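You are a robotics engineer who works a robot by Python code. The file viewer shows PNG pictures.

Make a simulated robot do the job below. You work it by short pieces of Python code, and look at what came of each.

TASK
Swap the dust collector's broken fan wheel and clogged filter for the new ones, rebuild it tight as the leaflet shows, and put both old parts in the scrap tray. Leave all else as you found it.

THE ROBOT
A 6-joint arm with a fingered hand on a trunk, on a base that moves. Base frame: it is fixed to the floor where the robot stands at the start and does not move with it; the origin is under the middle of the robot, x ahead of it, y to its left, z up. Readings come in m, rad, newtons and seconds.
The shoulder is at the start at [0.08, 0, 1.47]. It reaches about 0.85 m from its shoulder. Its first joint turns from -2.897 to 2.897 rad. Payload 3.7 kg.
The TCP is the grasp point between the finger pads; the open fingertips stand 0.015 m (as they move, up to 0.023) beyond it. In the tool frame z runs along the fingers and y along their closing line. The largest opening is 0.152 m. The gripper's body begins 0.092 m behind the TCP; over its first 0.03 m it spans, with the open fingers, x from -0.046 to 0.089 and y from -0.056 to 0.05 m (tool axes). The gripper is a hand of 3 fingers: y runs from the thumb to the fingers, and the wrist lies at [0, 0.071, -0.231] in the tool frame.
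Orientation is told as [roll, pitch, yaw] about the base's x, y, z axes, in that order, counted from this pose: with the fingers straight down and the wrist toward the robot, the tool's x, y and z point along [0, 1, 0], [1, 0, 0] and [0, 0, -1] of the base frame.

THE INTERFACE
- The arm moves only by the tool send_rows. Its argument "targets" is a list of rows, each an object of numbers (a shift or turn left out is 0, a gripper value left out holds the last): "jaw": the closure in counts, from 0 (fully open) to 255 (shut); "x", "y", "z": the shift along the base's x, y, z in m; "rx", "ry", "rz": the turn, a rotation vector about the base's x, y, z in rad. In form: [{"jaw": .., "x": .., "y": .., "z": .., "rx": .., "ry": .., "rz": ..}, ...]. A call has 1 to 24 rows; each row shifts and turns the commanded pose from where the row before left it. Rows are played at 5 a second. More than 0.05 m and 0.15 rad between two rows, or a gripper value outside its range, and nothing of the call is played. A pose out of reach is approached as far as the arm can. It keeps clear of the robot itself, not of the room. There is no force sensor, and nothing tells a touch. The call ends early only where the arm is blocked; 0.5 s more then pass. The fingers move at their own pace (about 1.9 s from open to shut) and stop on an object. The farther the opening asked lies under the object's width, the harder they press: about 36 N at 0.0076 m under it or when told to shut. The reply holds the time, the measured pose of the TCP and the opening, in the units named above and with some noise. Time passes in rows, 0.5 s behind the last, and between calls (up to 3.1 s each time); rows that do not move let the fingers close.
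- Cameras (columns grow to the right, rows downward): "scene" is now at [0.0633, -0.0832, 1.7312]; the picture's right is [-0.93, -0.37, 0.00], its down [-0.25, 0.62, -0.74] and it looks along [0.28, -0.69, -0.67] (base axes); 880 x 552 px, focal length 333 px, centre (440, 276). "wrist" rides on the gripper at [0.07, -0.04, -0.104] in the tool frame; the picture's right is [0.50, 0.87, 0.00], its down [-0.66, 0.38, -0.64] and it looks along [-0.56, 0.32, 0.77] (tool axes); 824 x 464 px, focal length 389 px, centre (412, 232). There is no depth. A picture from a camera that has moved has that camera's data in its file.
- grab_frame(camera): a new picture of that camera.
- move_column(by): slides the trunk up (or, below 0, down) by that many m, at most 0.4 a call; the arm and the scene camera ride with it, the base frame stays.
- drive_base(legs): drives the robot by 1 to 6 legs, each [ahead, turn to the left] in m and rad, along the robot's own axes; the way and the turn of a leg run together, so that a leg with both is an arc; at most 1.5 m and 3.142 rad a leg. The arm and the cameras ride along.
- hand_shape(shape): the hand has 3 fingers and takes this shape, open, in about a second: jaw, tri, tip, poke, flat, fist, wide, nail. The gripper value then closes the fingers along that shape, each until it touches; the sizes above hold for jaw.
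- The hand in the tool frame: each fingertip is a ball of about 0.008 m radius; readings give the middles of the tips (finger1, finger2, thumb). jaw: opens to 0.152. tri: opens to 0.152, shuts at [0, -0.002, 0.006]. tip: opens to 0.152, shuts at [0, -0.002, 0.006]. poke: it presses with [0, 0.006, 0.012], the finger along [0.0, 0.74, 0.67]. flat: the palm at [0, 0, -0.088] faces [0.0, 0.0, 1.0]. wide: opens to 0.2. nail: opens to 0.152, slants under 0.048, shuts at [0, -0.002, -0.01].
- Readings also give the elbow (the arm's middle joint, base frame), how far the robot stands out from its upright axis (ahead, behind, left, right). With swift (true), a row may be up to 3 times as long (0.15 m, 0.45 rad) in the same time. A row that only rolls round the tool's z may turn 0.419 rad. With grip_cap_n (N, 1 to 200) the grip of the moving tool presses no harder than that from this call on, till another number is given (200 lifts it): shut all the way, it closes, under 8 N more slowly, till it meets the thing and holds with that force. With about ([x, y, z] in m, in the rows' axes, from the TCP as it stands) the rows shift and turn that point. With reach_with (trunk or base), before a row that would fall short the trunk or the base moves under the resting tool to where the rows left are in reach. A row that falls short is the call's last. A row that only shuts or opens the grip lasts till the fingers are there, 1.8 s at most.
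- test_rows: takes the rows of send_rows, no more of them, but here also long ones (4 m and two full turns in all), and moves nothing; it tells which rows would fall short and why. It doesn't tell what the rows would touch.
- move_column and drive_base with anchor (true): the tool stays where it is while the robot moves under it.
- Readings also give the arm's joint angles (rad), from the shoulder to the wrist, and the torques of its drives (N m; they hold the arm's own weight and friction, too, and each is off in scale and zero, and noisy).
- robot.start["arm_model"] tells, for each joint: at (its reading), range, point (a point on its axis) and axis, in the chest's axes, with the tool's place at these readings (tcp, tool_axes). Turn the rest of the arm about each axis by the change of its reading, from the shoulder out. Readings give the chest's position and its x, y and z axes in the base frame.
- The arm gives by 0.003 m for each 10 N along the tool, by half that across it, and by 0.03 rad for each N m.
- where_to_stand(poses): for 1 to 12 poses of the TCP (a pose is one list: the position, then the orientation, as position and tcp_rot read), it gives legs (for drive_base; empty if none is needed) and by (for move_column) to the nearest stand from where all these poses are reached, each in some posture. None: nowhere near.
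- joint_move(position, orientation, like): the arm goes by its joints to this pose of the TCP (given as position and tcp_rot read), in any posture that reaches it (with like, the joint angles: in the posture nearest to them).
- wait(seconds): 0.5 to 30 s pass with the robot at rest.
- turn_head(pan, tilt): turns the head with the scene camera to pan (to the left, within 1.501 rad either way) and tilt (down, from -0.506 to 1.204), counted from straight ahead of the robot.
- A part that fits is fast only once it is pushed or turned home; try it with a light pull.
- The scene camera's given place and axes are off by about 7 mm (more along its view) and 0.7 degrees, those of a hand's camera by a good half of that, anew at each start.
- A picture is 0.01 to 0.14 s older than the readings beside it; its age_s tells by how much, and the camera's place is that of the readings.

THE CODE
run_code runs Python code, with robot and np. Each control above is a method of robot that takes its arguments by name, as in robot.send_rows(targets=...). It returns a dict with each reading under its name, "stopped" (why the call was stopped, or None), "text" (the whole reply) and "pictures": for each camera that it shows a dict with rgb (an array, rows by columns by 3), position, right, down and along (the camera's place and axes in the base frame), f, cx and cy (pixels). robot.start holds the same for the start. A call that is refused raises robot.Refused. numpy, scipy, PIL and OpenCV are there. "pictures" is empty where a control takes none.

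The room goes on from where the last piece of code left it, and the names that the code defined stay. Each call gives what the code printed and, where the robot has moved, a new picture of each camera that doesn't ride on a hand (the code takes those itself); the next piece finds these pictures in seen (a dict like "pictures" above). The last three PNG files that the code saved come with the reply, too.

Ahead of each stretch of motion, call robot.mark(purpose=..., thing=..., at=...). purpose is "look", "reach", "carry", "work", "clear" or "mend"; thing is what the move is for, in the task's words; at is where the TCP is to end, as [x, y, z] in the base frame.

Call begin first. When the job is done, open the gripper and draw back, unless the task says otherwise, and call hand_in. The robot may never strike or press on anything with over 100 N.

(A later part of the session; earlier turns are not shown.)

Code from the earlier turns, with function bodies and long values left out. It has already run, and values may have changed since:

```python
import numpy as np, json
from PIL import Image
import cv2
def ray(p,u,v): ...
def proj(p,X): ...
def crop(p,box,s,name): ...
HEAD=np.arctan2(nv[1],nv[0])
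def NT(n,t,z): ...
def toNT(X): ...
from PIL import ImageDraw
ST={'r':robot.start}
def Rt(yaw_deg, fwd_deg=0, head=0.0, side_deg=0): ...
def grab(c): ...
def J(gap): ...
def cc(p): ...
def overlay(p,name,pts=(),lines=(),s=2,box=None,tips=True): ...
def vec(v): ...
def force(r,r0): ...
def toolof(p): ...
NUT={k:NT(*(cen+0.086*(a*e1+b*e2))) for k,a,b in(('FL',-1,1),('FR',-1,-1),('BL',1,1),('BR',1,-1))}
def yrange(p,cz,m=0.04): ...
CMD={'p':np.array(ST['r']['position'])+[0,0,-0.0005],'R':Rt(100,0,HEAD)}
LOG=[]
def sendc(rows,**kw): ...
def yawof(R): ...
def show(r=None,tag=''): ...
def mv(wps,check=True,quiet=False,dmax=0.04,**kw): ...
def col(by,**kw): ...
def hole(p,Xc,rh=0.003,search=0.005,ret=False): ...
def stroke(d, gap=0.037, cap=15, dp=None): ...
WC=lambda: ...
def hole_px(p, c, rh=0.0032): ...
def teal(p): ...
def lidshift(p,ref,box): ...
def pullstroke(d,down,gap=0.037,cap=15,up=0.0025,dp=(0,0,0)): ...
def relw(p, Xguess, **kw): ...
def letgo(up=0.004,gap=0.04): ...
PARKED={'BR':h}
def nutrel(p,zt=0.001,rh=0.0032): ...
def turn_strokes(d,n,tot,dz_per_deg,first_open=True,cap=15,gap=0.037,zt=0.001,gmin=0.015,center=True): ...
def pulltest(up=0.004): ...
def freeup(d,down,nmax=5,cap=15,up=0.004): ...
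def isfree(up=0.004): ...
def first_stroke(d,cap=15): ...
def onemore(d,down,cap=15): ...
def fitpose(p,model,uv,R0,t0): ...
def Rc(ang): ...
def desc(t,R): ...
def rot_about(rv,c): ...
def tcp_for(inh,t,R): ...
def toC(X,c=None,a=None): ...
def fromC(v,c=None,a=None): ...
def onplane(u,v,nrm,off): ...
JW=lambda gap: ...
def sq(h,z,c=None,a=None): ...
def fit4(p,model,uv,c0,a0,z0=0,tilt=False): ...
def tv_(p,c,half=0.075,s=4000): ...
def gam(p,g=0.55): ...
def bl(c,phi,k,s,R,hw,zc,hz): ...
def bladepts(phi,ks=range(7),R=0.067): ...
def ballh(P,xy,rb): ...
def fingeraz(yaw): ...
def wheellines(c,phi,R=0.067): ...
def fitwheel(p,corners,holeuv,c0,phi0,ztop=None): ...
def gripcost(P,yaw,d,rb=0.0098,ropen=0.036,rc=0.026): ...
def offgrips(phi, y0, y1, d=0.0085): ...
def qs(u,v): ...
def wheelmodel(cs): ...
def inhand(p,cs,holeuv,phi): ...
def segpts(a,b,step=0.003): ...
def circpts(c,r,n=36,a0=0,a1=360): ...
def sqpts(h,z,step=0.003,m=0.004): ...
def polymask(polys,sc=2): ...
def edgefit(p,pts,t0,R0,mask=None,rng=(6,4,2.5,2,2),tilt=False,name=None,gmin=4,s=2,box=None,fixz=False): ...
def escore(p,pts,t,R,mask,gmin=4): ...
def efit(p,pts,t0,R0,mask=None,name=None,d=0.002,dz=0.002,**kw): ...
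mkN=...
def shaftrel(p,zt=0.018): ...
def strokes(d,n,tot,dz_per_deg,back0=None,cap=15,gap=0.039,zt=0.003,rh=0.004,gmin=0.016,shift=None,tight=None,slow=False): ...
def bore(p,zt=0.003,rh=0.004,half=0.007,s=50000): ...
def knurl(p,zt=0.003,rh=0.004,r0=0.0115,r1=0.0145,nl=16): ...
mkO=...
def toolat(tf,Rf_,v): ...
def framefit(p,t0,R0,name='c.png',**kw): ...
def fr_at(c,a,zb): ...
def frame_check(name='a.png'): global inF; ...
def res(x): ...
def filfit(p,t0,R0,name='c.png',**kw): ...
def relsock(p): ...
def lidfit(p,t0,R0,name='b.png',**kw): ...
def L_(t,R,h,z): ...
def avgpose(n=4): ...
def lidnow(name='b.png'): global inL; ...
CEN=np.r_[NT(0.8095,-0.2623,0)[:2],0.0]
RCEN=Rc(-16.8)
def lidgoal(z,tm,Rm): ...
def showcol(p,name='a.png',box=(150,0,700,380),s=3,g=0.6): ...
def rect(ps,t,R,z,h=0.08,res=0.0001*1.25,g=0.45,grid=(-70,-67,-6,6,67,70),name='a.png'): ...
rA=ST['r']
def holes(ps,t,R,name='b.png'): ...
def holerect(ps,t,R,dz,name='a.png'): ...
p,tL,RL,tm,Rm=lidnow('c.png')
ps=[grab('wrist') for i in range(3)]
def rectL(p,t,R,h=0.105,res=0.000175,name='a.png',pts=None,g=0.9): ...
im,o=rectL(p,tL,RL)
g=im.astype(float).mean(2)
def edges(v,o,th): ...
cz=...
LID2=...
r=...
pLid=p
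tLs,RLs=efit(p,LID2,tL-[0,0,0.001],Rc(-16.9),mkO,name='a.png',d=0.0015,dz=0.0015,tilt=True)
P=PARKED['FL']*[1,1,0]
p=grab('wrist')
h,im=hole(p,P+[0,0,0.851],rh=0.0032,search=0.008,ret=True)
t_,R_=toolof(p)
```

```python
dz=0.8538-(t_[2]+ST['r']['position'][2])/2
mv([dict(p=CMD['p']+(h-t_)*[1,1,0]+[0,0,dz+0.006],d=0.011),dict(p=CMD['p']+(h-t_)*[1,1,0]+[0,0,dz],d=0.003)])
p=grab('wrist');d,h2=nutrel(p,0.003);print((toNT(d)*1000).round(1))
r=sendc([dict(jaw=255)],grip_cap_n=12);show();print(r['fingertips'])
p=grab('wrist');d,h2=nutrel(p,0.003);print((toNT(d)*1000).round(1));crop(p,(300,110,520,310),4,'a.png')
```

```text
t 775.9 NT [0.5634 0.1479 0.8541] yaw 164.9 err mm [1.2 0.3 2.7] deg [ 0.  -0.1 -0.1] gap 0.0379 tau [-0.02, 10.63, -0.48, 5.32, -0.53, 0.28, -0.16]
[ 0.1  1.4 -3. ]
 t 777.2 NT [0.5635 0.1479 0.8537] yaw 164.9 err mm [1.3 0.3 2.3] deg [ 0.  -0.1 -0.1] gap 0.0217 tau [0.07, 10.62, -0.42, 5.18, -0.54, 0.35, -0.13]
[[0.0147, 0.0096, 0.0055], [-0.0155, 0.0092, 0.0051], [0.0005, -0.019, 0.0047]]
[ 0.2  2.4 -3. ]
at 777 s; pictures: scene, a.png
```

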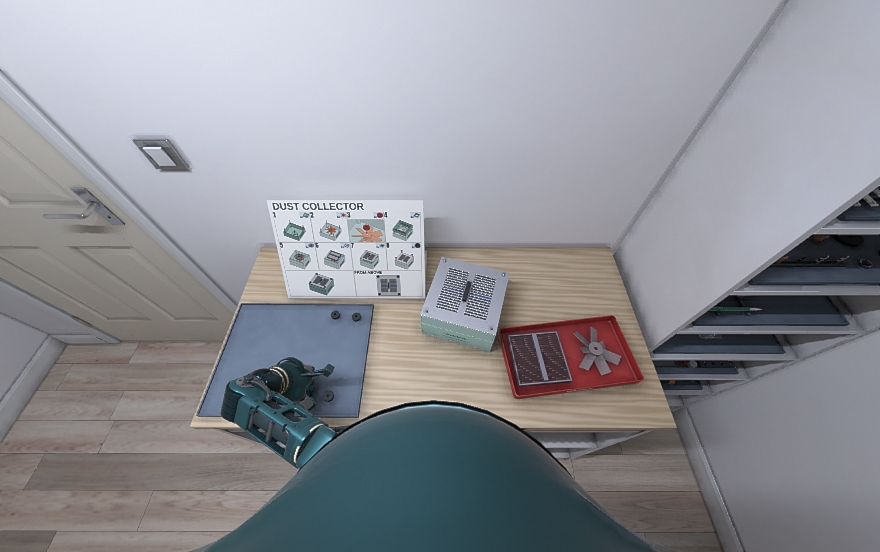

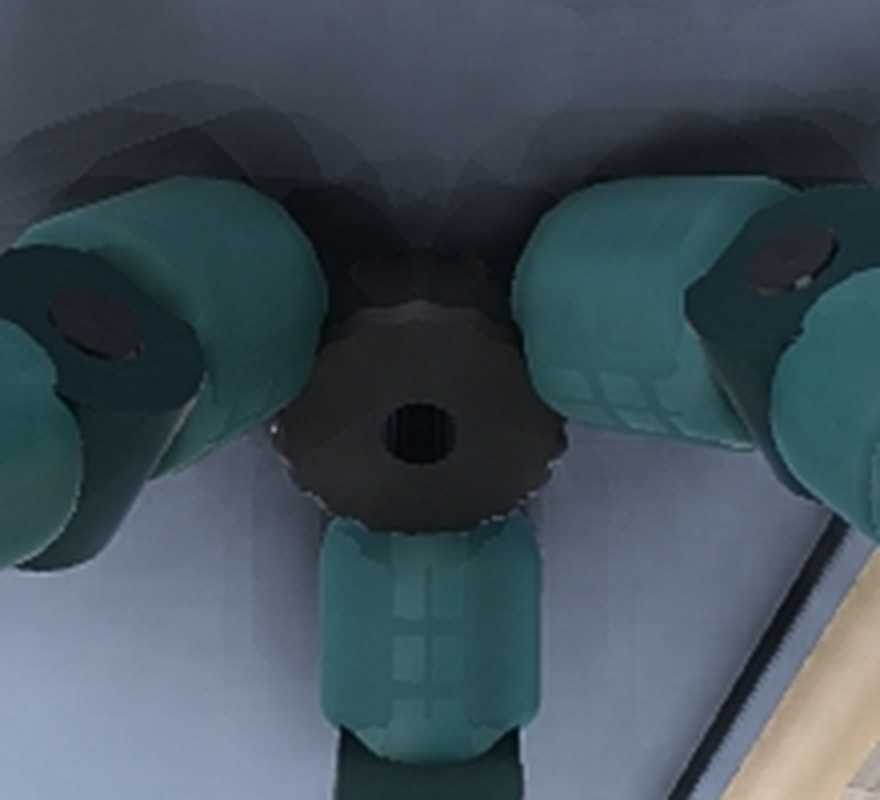

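```python
def studw(k,t=None,R=None):
    a=dict(FL=(-1,1),FR=(-1,-1),BL=(1,1),BR=(1,-1))[k];t=tLs if t is None else t;R=RLs if R is None else R
    return t+R@np.array([a[0]*0.086,a[1]*0.086,0])
S=studw('FL',CEN+[0,0,0.9454],RCEN)*[1,1,0]
robot.mark(purpose='carry',thing='thumb nut',at=list(map(float,S+[0,0,0.966])))
off=NT(-0.003,-0.004,0)
mv([dict(p=CMD['p']+[0,0,0.012]),dict(p=NT(0.585,0.11,0.93),R=Rt(166,0,HEAD)),dict(p=NT(0.68,-0.05,0.99),R=Rt(168,0,HEAD)),dict(p=S+off+[0,0,0.992],R=Rt(168,0,HEAD),d=0.03)],dmax=0.04)
def nutview(k,zt=0.003,name='b.png',so=(0,0)):
    p=grab('wrist');t_,R_=toolof(p)
    t,R=efit(p,LID2,tLs,RLs,mkN,name=name,d=0.002,dz=0.0015)
    d,h=nutrel(p,zt);s=studw(k,t,R)+R@np.array([so[0],so[1],0])
    print('nut in tool',(R_.T@d*1000).round(1),'nut top rel stud base (n,t,z)',(toNT(h-s)*1000).round(1))
    return p,t,R,h,s
p,t,R,h,s=nutview('FL')
overlay(gam(p,0.8),'a.png',pts=[h,s,s+[0,0,0.0095]],s=5,box=(310,90,520,290),tips=False)
```

```text
t 780.3 NT [ 0.7488 -0.1555  0.9949] yaw 167.6 err mm [-0.2  3.6  2.9] deg [ 0.1 -0.  -0.4] gap 0.0218 tau [-0.24, 10.51, -0.2, 6.22, -0.27, 0.74, -0.19]
pos [ 0.8097 -0.2627  0.9452] ang -16.8 tilt(front up, left up) -0.0 0.1 n 105 med 0.22 score 9.70
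nut in tool [-2.3  0.4  3. ] nut top rel stud base (n,t,z) [-1.3  2.5 45.8]
at 780 s; pictures: scene, b.png, a.png
```

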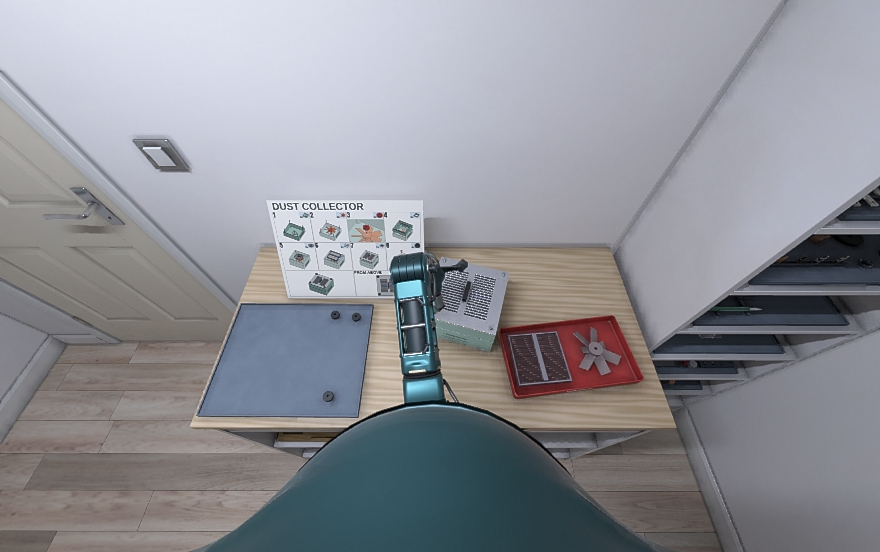

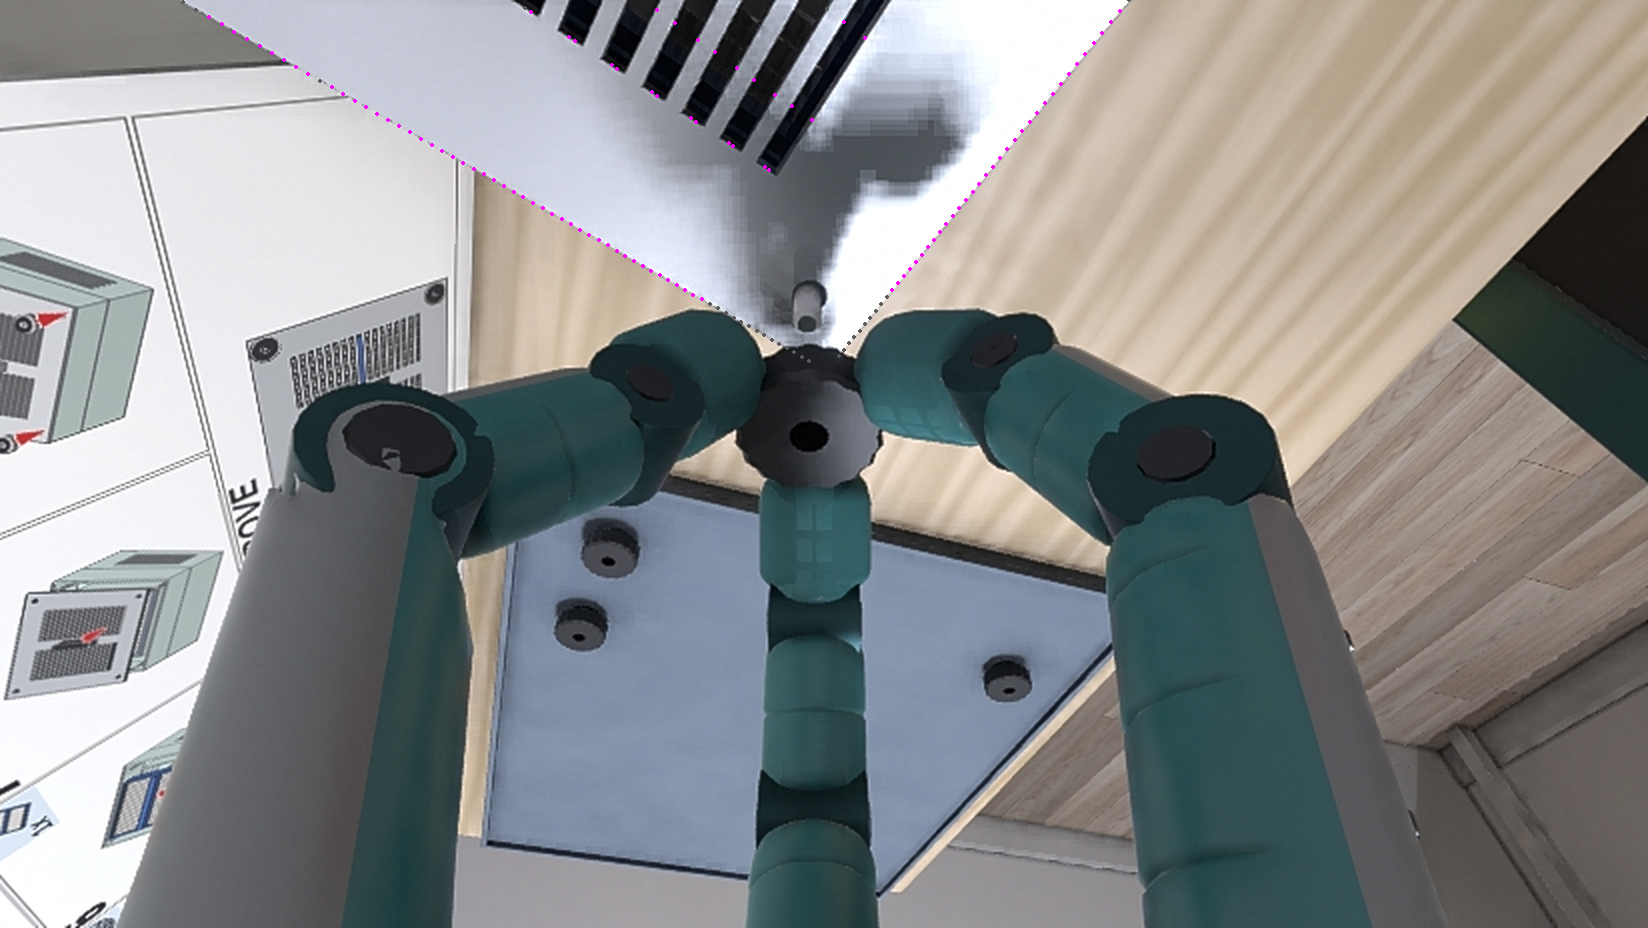

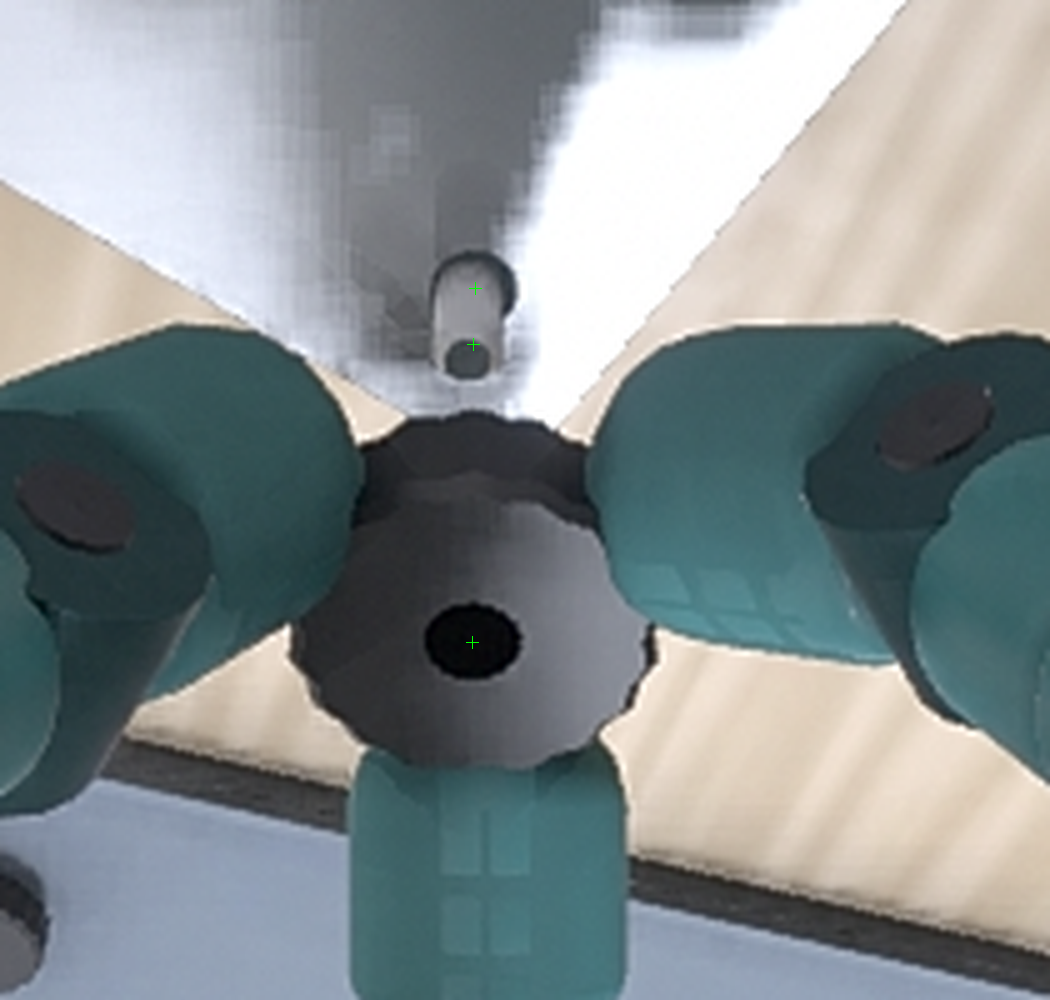

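```python
def rayL(p,uv,t,R):
    q=cc(p);d=ray(q,*uv);return R.T@(np.array(q['position'])-t),R.T@(d/np.linalg.norm(d))
def tri2(rs):
    A=sum(np.eye(3)-np.outer(d,d) for o,d in rs);b=sum((np.eye(3)-np.outer(d,d))@o for o,d in rs);X=np.linalg.solve(A,b)
    return X,[round(1000*np.linalg.norm(np.cross(X-o,d)),2) for o,d in rs]
crop(pLid,(670,80,740,140),12,'a.png')
X,e=tri2([rayL(pLid,(1419/2,228/2),tLs,RLs),rayL(p,(310+467/5,90+358/5),t,R)]);print((X*1000).round(1),e)
```

```text
[-86.1  87.2   9.9] [np.float64(0.03), np.float64(0.03)]
at 780 s; pictures: a.png
```

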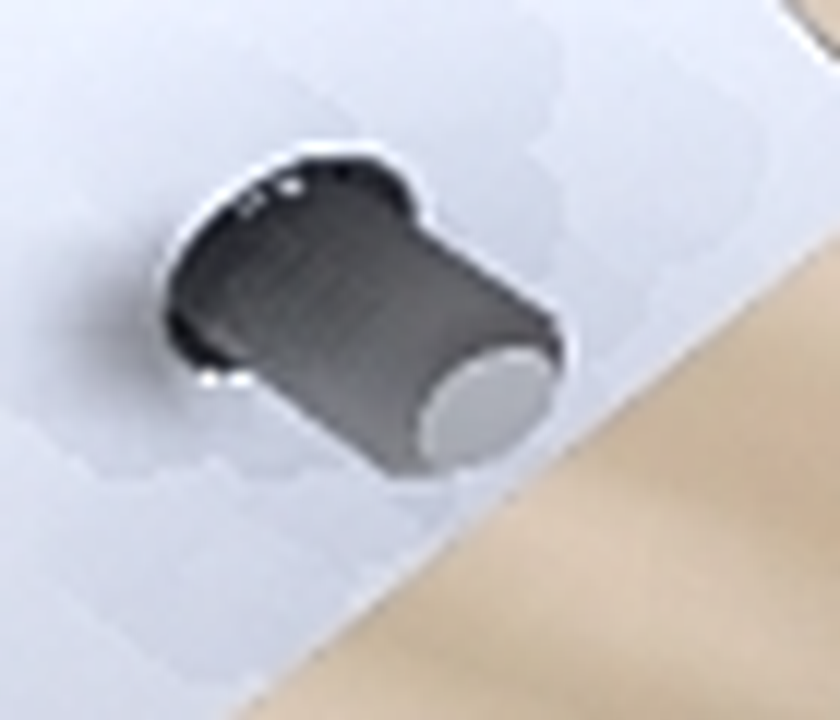

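```python
SO=(0,0.001)
mv([dict(p=CMD['p']+NT(0.0014,-0.001,-0.019),d=0.007)]);rA=ST['r']
p,t,R,h,s=nutview('FL',so=SO)
```

```text
t 781.4 NT [ 0.7532 -0.1581  0.974 ] yaw 167.6 err mm [2.8 2.  1. ] deg [-0.  -0.1 -0.4] gap 0.0218 tau [-0.19, 9.95, -0.23, 6.37, -0.2, 0.73, -0.15]
pos [ 0.8084 -0.2626  0.9446] ang -16.9 tilt(front up, left up) -0.0 0.1 n 109 med 0.01 score 10.04
nut in tool [-2.4  0.3  3. ] nut top rel stud base (n,t,z) [ 0.7 -1.5 25.7]
at 781 s; pictures: scene, b.png
```

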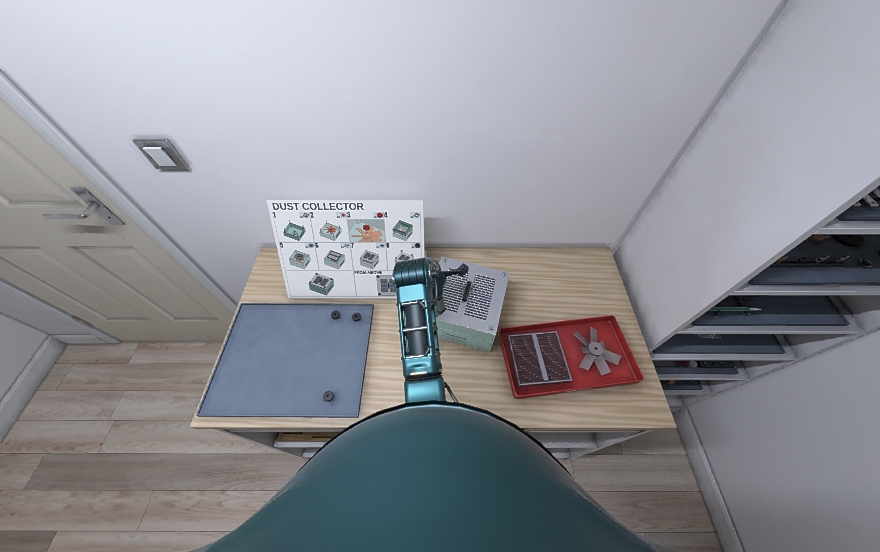

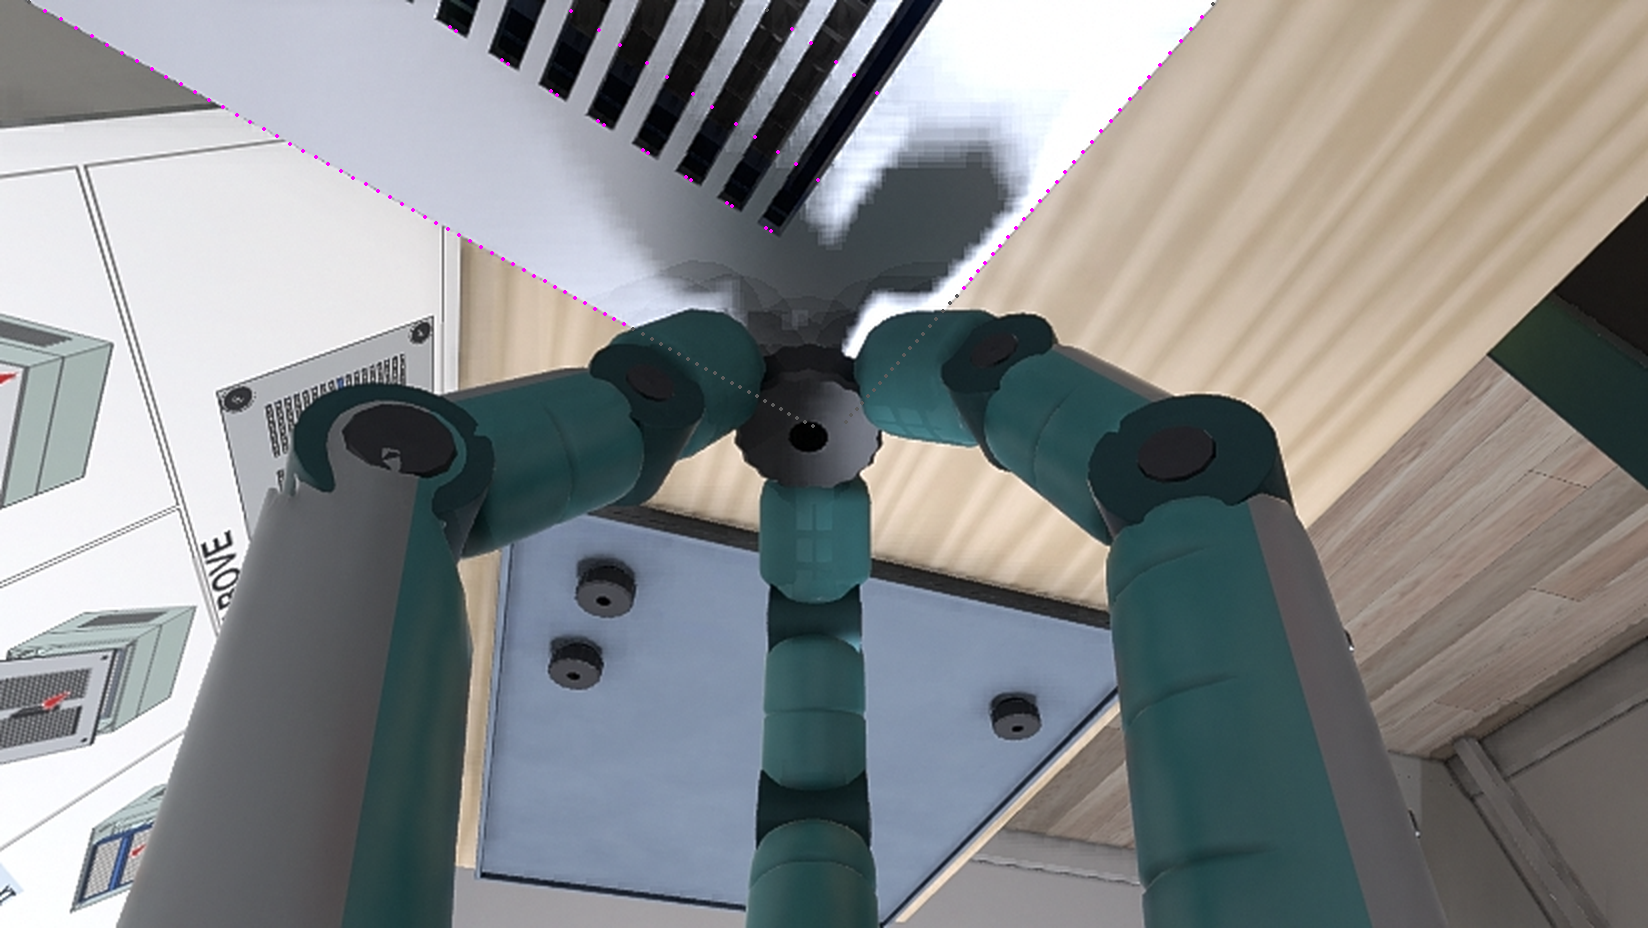

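```python
r=sendc([vec(NT(-0.0007,0.0014,-0.001))]);show()
p,t,R,h,s=nutview('FL',so=SO,name=None)
d=(h-s)*[1,1,0]
if np.linalg.norm(d)<0.0009:
    for i in range(4):
        r=sendc([vec([0,0,-0.0025])]);show();F=force(r,rA);print(F.round(1))
        p,t,R,h,s=nutview('FL',so=SO,name='b.png')
        if F[2]<-2.0 or np.hypot(F[0],F[1])>4: break
```

```text
t 782.1 NT [ 0.7515 -0.1557  0.9737] yaw 167.6 err mm [1.8 3.  1.7] deg [-0.  -0.1 -0.4] gap 0.0218 tau [-0.14, 10.15, -0.33, 6.23, -0.21, 0.82, -0.14]
pos [ 0.8089 -0.2623  0.9445] ang -16.8 tilt(front up, left up) -0.0 0.1 n 105 med 0.02 score 10.04
nut in tool [-2.3  0.4  3. ] nut top rel stud base (n,t,z) [ 0.6 -0.1 24.3]
 t 783.5 NT [ 0.7537 -0.1575  0.9701] yaw 167.6 err mm [3.9 1.2 0.6] deg [-0.  -0.1 -0.4] gap 0.0222 tau [0.21, 9.09, -0.25, 4.99, -0.09, 0.68, -0.16]
[ 1.1 -0.1 -4.5]
pos [ 0.8091 -0.2625  0.9453] ang -16.8 tilt(front up, left up) -0.0 0.1 n 106 med 0.13 score 9.82
nut in tool [-2.5  0.4  3. ] nut top rel stud base (n,t,z) [ 0.5  0.  22.4]
at 784 s; pictures: scene, b.png
```

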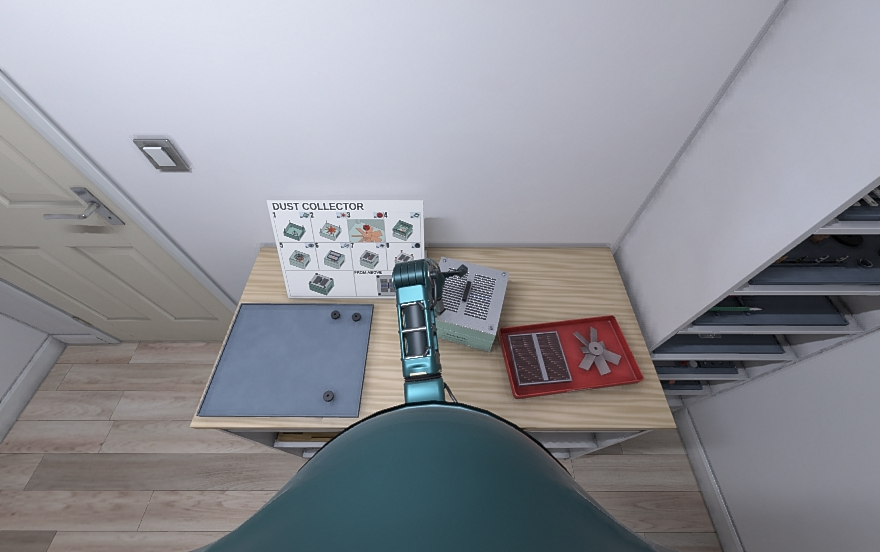

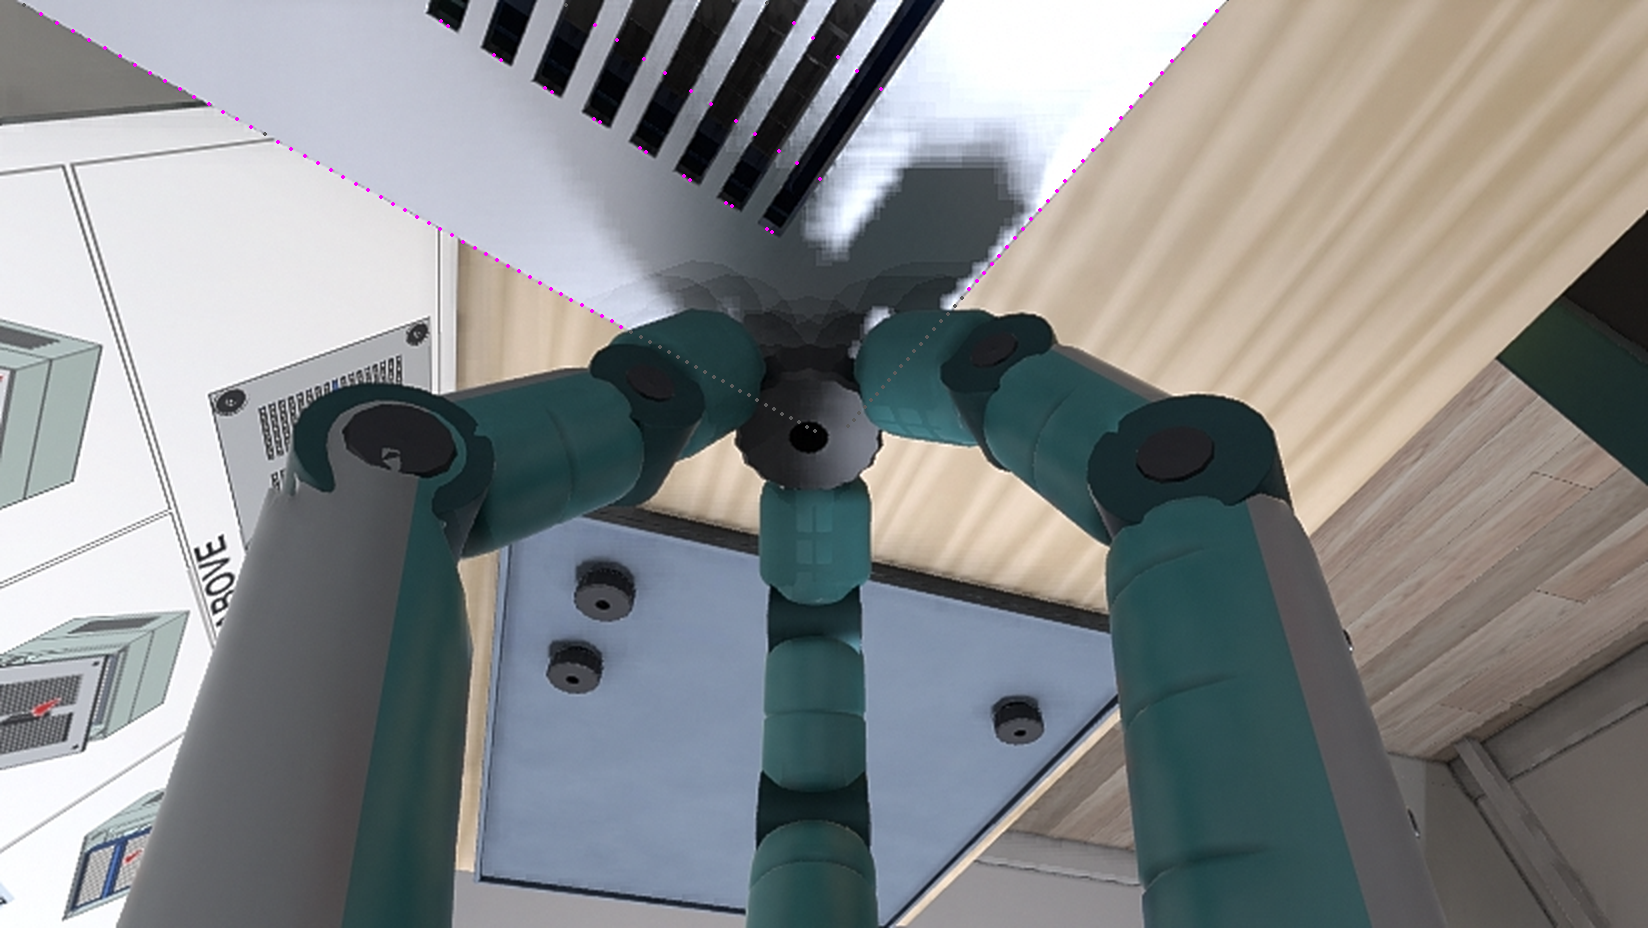

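```python
for i,(P,R_,r) in enumerate(LOG[:100]):
    n=toNT(r['position'])
    if abs(n[0]-0.754)<0.012 and abs(n[1]+0.155)<0.012 or (abs(n[0]-0.705)<0.012 and abs(n[1]+0.321)<0.012): print(i,r['t'],n,round(P[2],4),round(yawof(R_),1),r['finger_gap'],r['joint torques'][1],r['joint torques'][3])
crop(gam(p,0.6),(350,140,460,260),8,'a.png')
```

```text
57 269.5 [ 0.7522 -0.1559  0.9859] 0.985 82.0 0.0392 13.42 5.07
58 270.5 [ 0.7519 -0.1554  0.9628] 0.9625 74.0 0.0392 13.62 5.46
59 273.8 [ 0.7528 -0.157   0.9622] 0.9625 173.0 0.0188 10.83 7.47
60 278.5 [ 0.7529 -0.1565  0.9644] 0.9625 173.0 0.0217 12.36 7.81
61 283.4 [ 0.753  -0.1554  0.9649] 0.9625 173.0 0.0213 10.44 6.81
62 288.9 [ 0.7529 -0.1562  0.9633] 0.9632 173.0 0.0224 12.48 7.82
63 293.8 [ 0.7538 -0.1552  0.965 ] 0.9632 173.0 0.0207 8.88 5.71
64 298.6 [ 0.7538 -0.155   0.9652] 0.9632 173.0 0.0214 9.08 6.42
65 303.5 [ 0.754  -0.1557  0.965 ] 0.9632 173.0 0.0208 10.59 6.75
66 308.6 [ 0.7531 -0.157   0.9654] 0.964 173.0 0.0227 9.12 6.37
67 313.4 [ 0.7531 -0.1572  0.9655] 0.964 173.0 0.022 10.47 6.69
68 318.4 [ 0.7526 -0.156   0.9669] 0.9645 173.0 0.0221 9.93 6.9
69 323.1 [ 0.7538 -0.155   0.9668] 0.9645 173.0 0.0201 10.06 6.47
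70 323.6 [ 0.7521 -0.1563  0.967 ] 0.9685 173.0 0.0201 12.41 8.34
71 329.2 [ 0.7514 -0.1569  0.9653] 0.9635 173.0 0.0191 9.61 5.86
72 329.8 [ 0.7517 -0.1564  0.9683] 0.9675 173.0 0.0197 11.37 6.37
76 340.2 [ 0.7006 -0.319   0.9853] 0.985 69.0 0.0411 11.92 5.23
77 341.1 [ 0.7041 -0.3202  0.9634] 0.962 58.0 0.0411 11.37 5.51
78 344.4 [ 0.7013 -0.3197  0.9636] 0.962 152.0 0.0211 12.26 7.41
79 349.0 [ 0.7018 -0.32    0.9631] 0.962 152.0 0.023 12.2 8.03
80 354.0 [ 0.7021 -0.3209  0.9637] 0.9623 152.0 0.019 11.28 7.28
81 358.7 [ 0.7011 -0.3211  0.9627] 0.9623 152.0 0.0243 13.35 8.66
82 363.5 [ 0.701  -0.3229  0.9647] 0.9626 152.0 0.0199 10.33 6.95
83 368.2 [ 0.7026 -0.3234  0.9648] 0.9628 152.0 0.017 9.43 7.09
84 372.9 [ 0.7019 -0.3224  0.9649] 0.9628 152.0 0.0205 10.01 6.98
85 377.6 [ 0.7004 -0.323   0.9641] 0.9628 152.0 0.0225 10.97 6.9
86 382.4 [ 0.7026 -0.3248  0.9636] 0.9633 152.0 0.021 8.65 6.82
87 387.0 [ 0.7004 -0.3243  0.9646] 0.9633 152.0 0.0215 9.86 7.43
88 391.8 [ 0.7041 -0.3254  0.966 ] 0.9636 152.0 0.0217 9.19 6.66
89 397.0 [ 0.7032 -0.3246  0.9645] 0.9637 152.0 0.0194 9.19 6.45
90 397.7 [ 0.7021 -0.324   0.964 ] 0.9677 152.0 0.0194 10.27 8.18
91 402.6 [ 0.7052 -0.3229  0.9673] 0.9637 152.0 0.0182 6.65 5.76
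92 403.3 [ 0.7056 -0.3225  0.9693] 0.9677 152.0 0.0182 7.16 5.75
93 404.7 [ 0.7032 -0.3249  0.9751] 0.9717 152.0 0.0188 9.33 5.93
at 784 s; pictures: a.png
```

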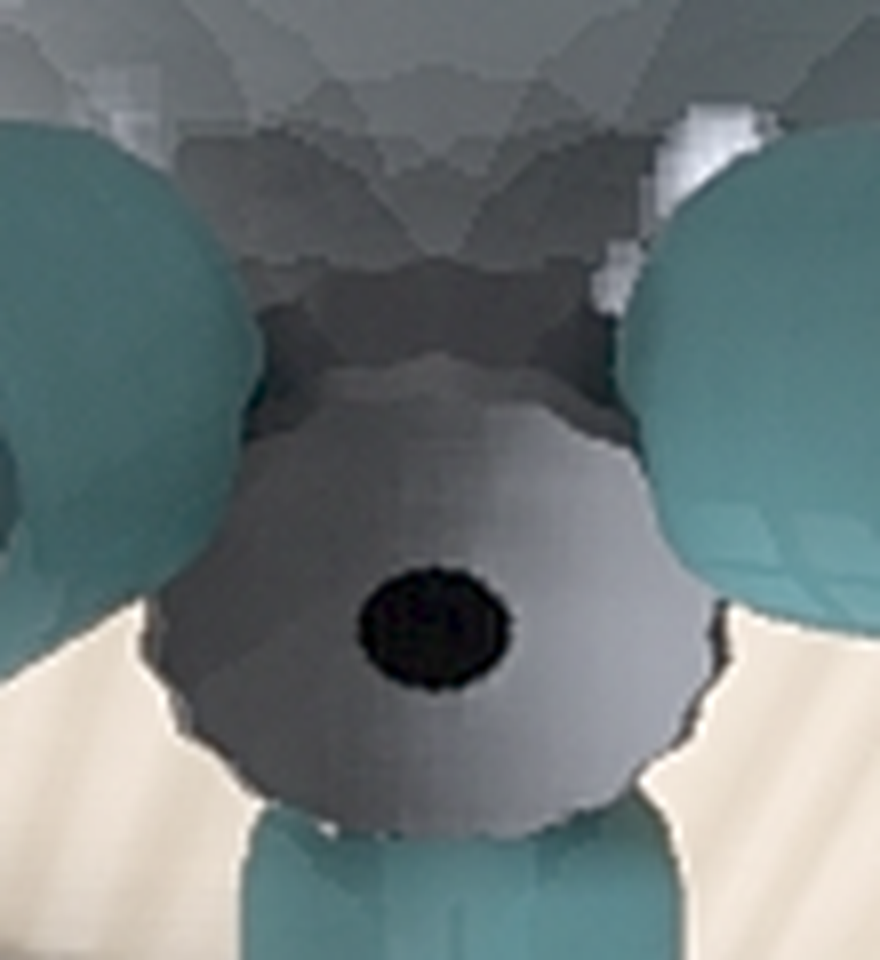

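```python
robot.mark(purpose='work',thing='thumb nut',at=list(map(float,S+[0,0,0.963])))
def turn_about(deg,c_tool,shift=(0,0,0)):
    c=CMD['p']+CMD['R']@np.array(c_tool);n=int(np.ceil(abs(np.radians(deg))/0.14));w=[]
    for i in range(1,n+1):
        a=rot_about(np.array([0,0,np.radians(deg)*i/n]),c);a['p']=a['p']+np.array(shift)*i/n;w.append(a)
    return mv(w)
r=turn_about(-24,(-0.001,0,0),NT(-0.0006,0.0003,-0.0005));print(force(r,rA).round(1))
p,t,R,h,s=nutview('FL',so=SO)
```

```text
t 784.6 NT [ 0.7515 -0.1568  0.9704] yaw 143.7 err mm [2.8 1.5 1.4] deg [-0.2 -0.1 -0.3] gap 0.0222 tau [0.66, 8.83, -0.25, 4.95, -0.69, 0.51, -0.28]
[ 0.6 -2.6 -3.9]
pos [ 0.8099 -0.263   0.9458] ang -16.9 tilt(front up, left up) -0.0 0.1 n 132 med 0.24 score 12.67
nut in tool [-2.6  0.6  3. ] nut top rel stud base (n,t,z) [-0.5  0.1 21.2]
at 785 s; pictures: scene, b.png
```

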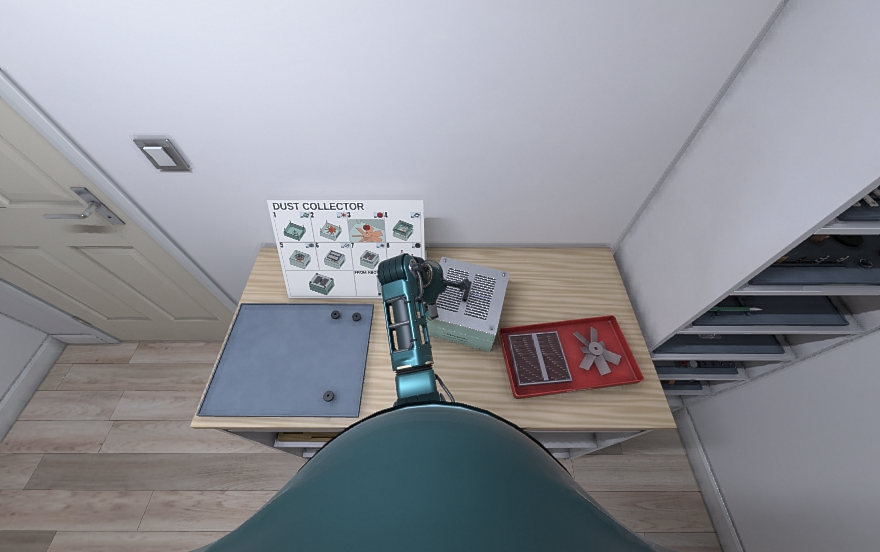

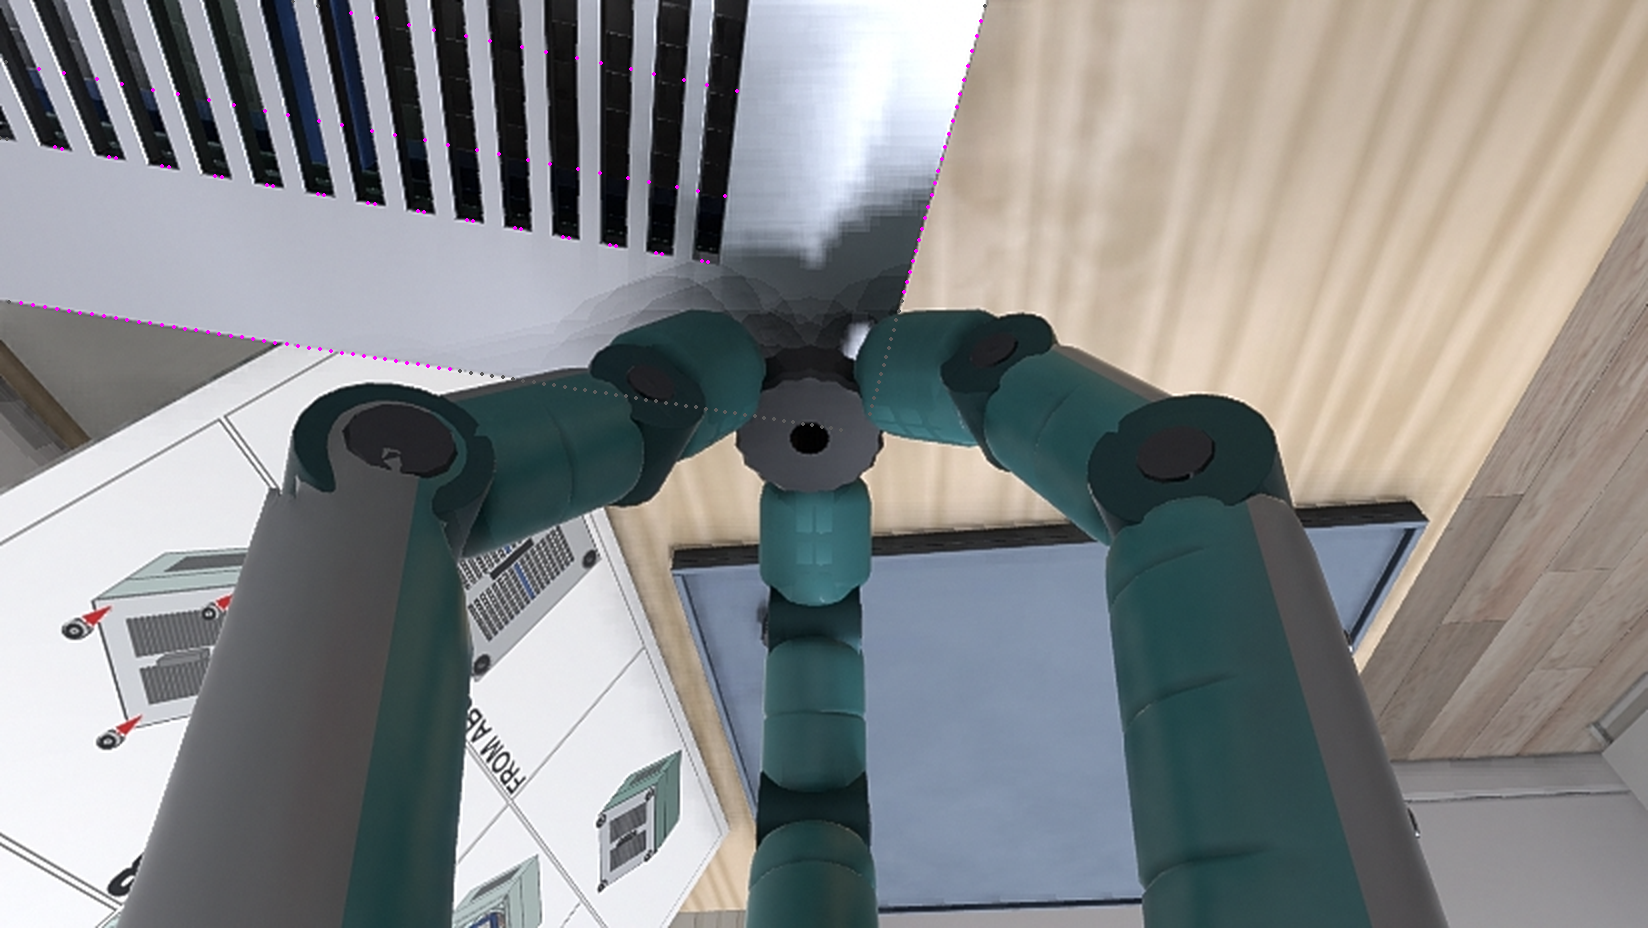

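```python
r=turn_about(-48,(-0.001,0,0),NT(0,0.0003,-0.002));print(force(r,rA).round(1))
p,t,R,h,s=nutview('FL',so=SO);crop(gam(p,0.6),(350,140,460,260),8,'a.png')
```

```text
t 786.3 NT [ 0.7519 -0.1557  0.9639] yaw 95.7 err mm [ 3.6  1.5 -3.1] deg [-0.2 -0.1 -0.3] gap 0.022 tau [0.91, 11.54, -0.38, 4.73, -0.94, -0.29, -0.37]
[-3.  -3.2  1.6]
pos [ 0.8123 -0.2642  0.9464] ang -16.9 tilt(front up, left up) -0.0 0.1 n 211 med 0.25 score 11.12
nut in tool [-2.7  1.1  3. ] nut top rel stud base (n,t,z) [ 0.6  0.6 16.2]
at 786 s; pictures: scene, b.png, a.png
```

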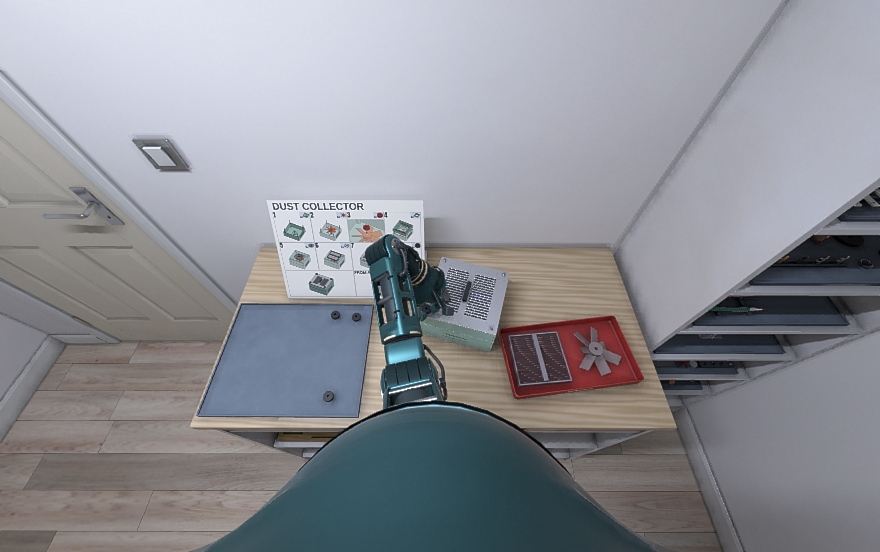

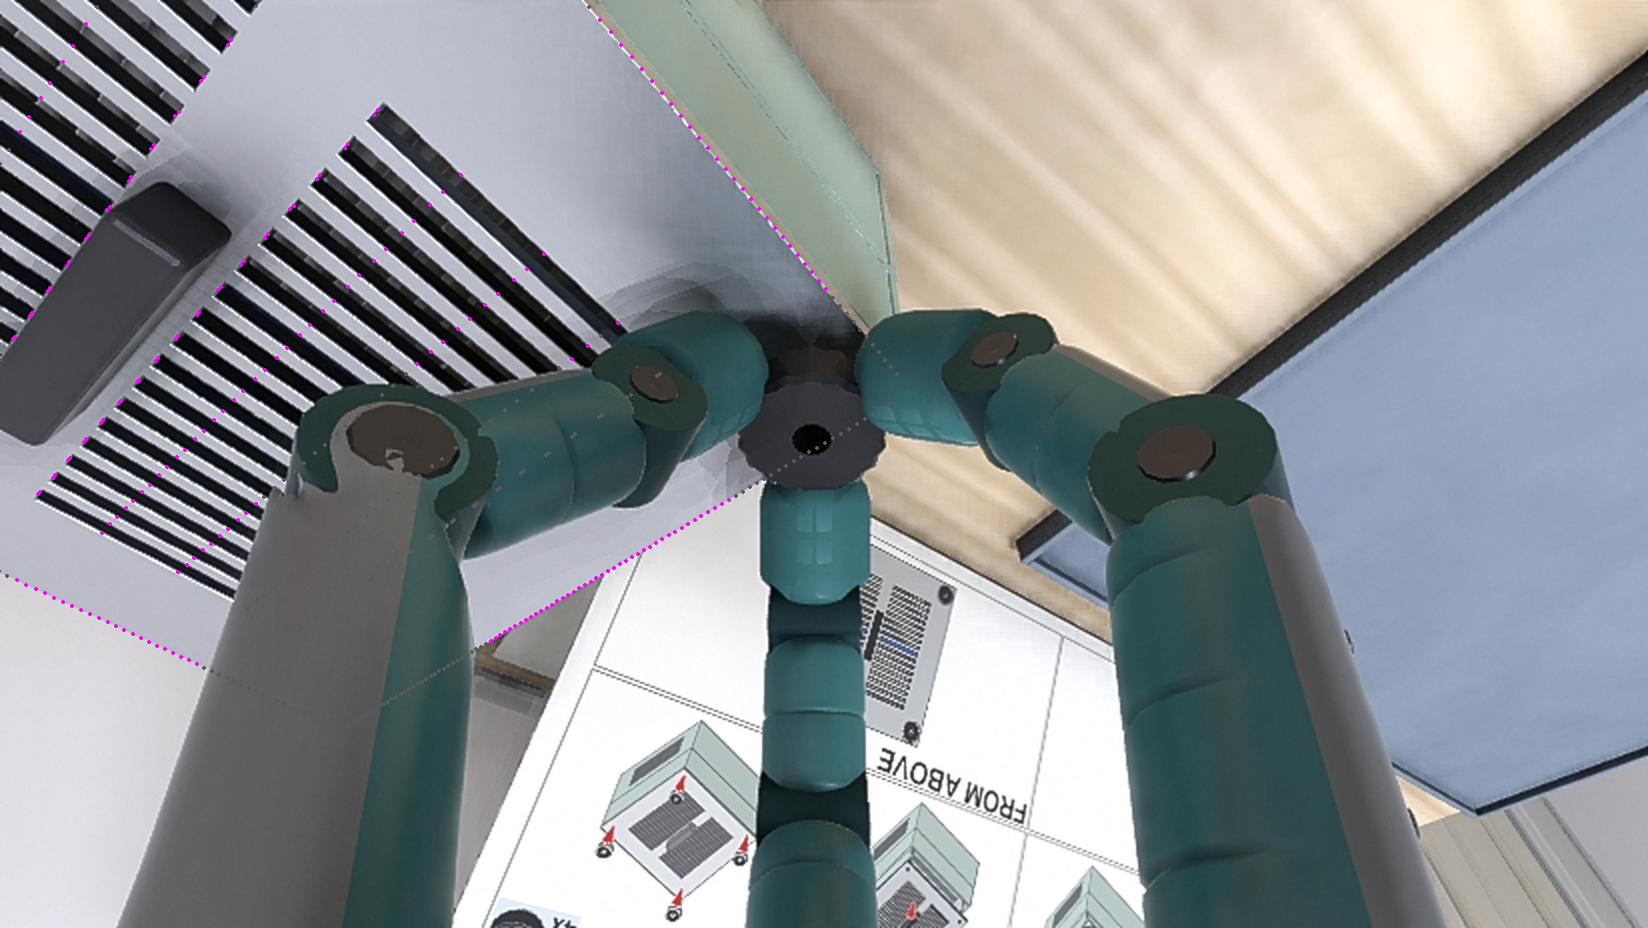

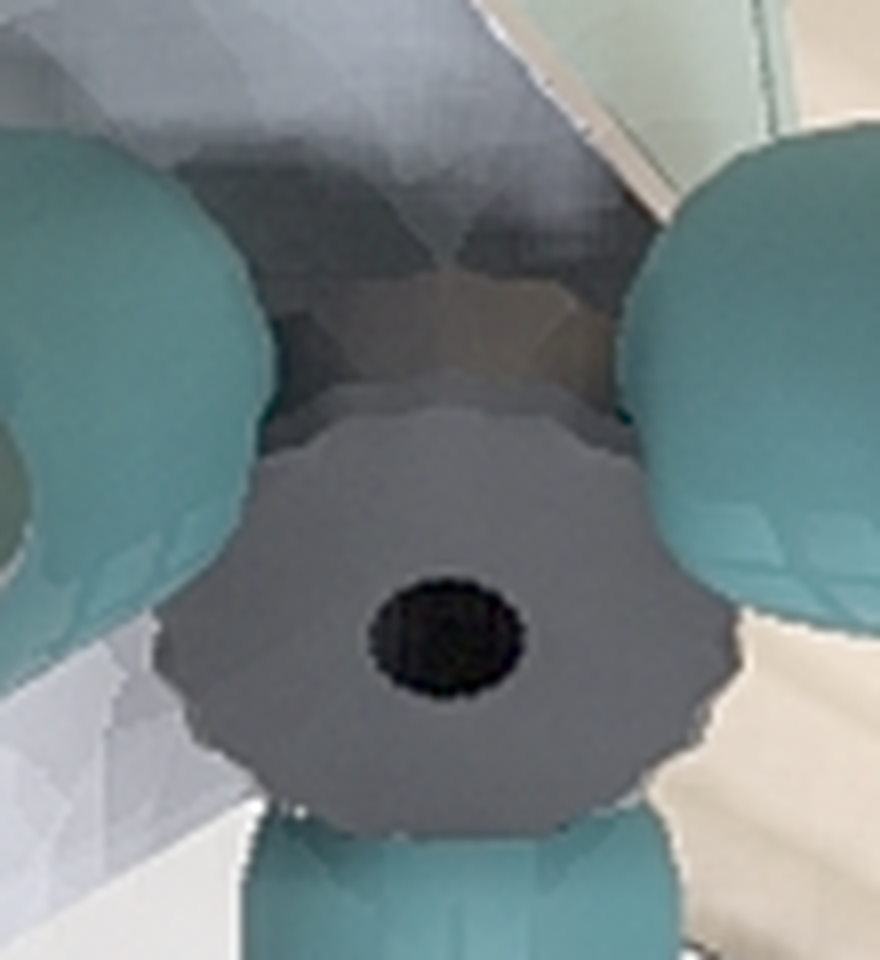

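```python
r=turn_about(-18,(-0.001,0,0),NT(0.0003,0.0005,-0.002));print(force(r,rA).round(1))
p,t,R,h,s=nutview('FL',so=SO);print(toNT(CMD['p']))
```

```text
t 787.4 NT [ 0.7521 -0.1556  0.9633] yaw 78.0 err mm [ 3.4  0.9 -1.7] deg [-0.2  0.1  0. ] gap 0.0213 tau [0.44, 12.23, -0.24, 4.38, -0.49, -0.52, -0.37]
[-4.  -1.5  2.3]
pos [ 0.8104 -0.2642  0.9453] ang -16.8 tilt(front up, left up) -0.0 0.1 n 209 med 0.24 score 9.82
nut in tool [-2.7  1.1  3. ] nut top rel stud base (n,t,z) [ 1.2  0.5 15.4]
[ 0.7487 -0.1564  0.965 ]
at 787 s; pictures: scene, b.png
```

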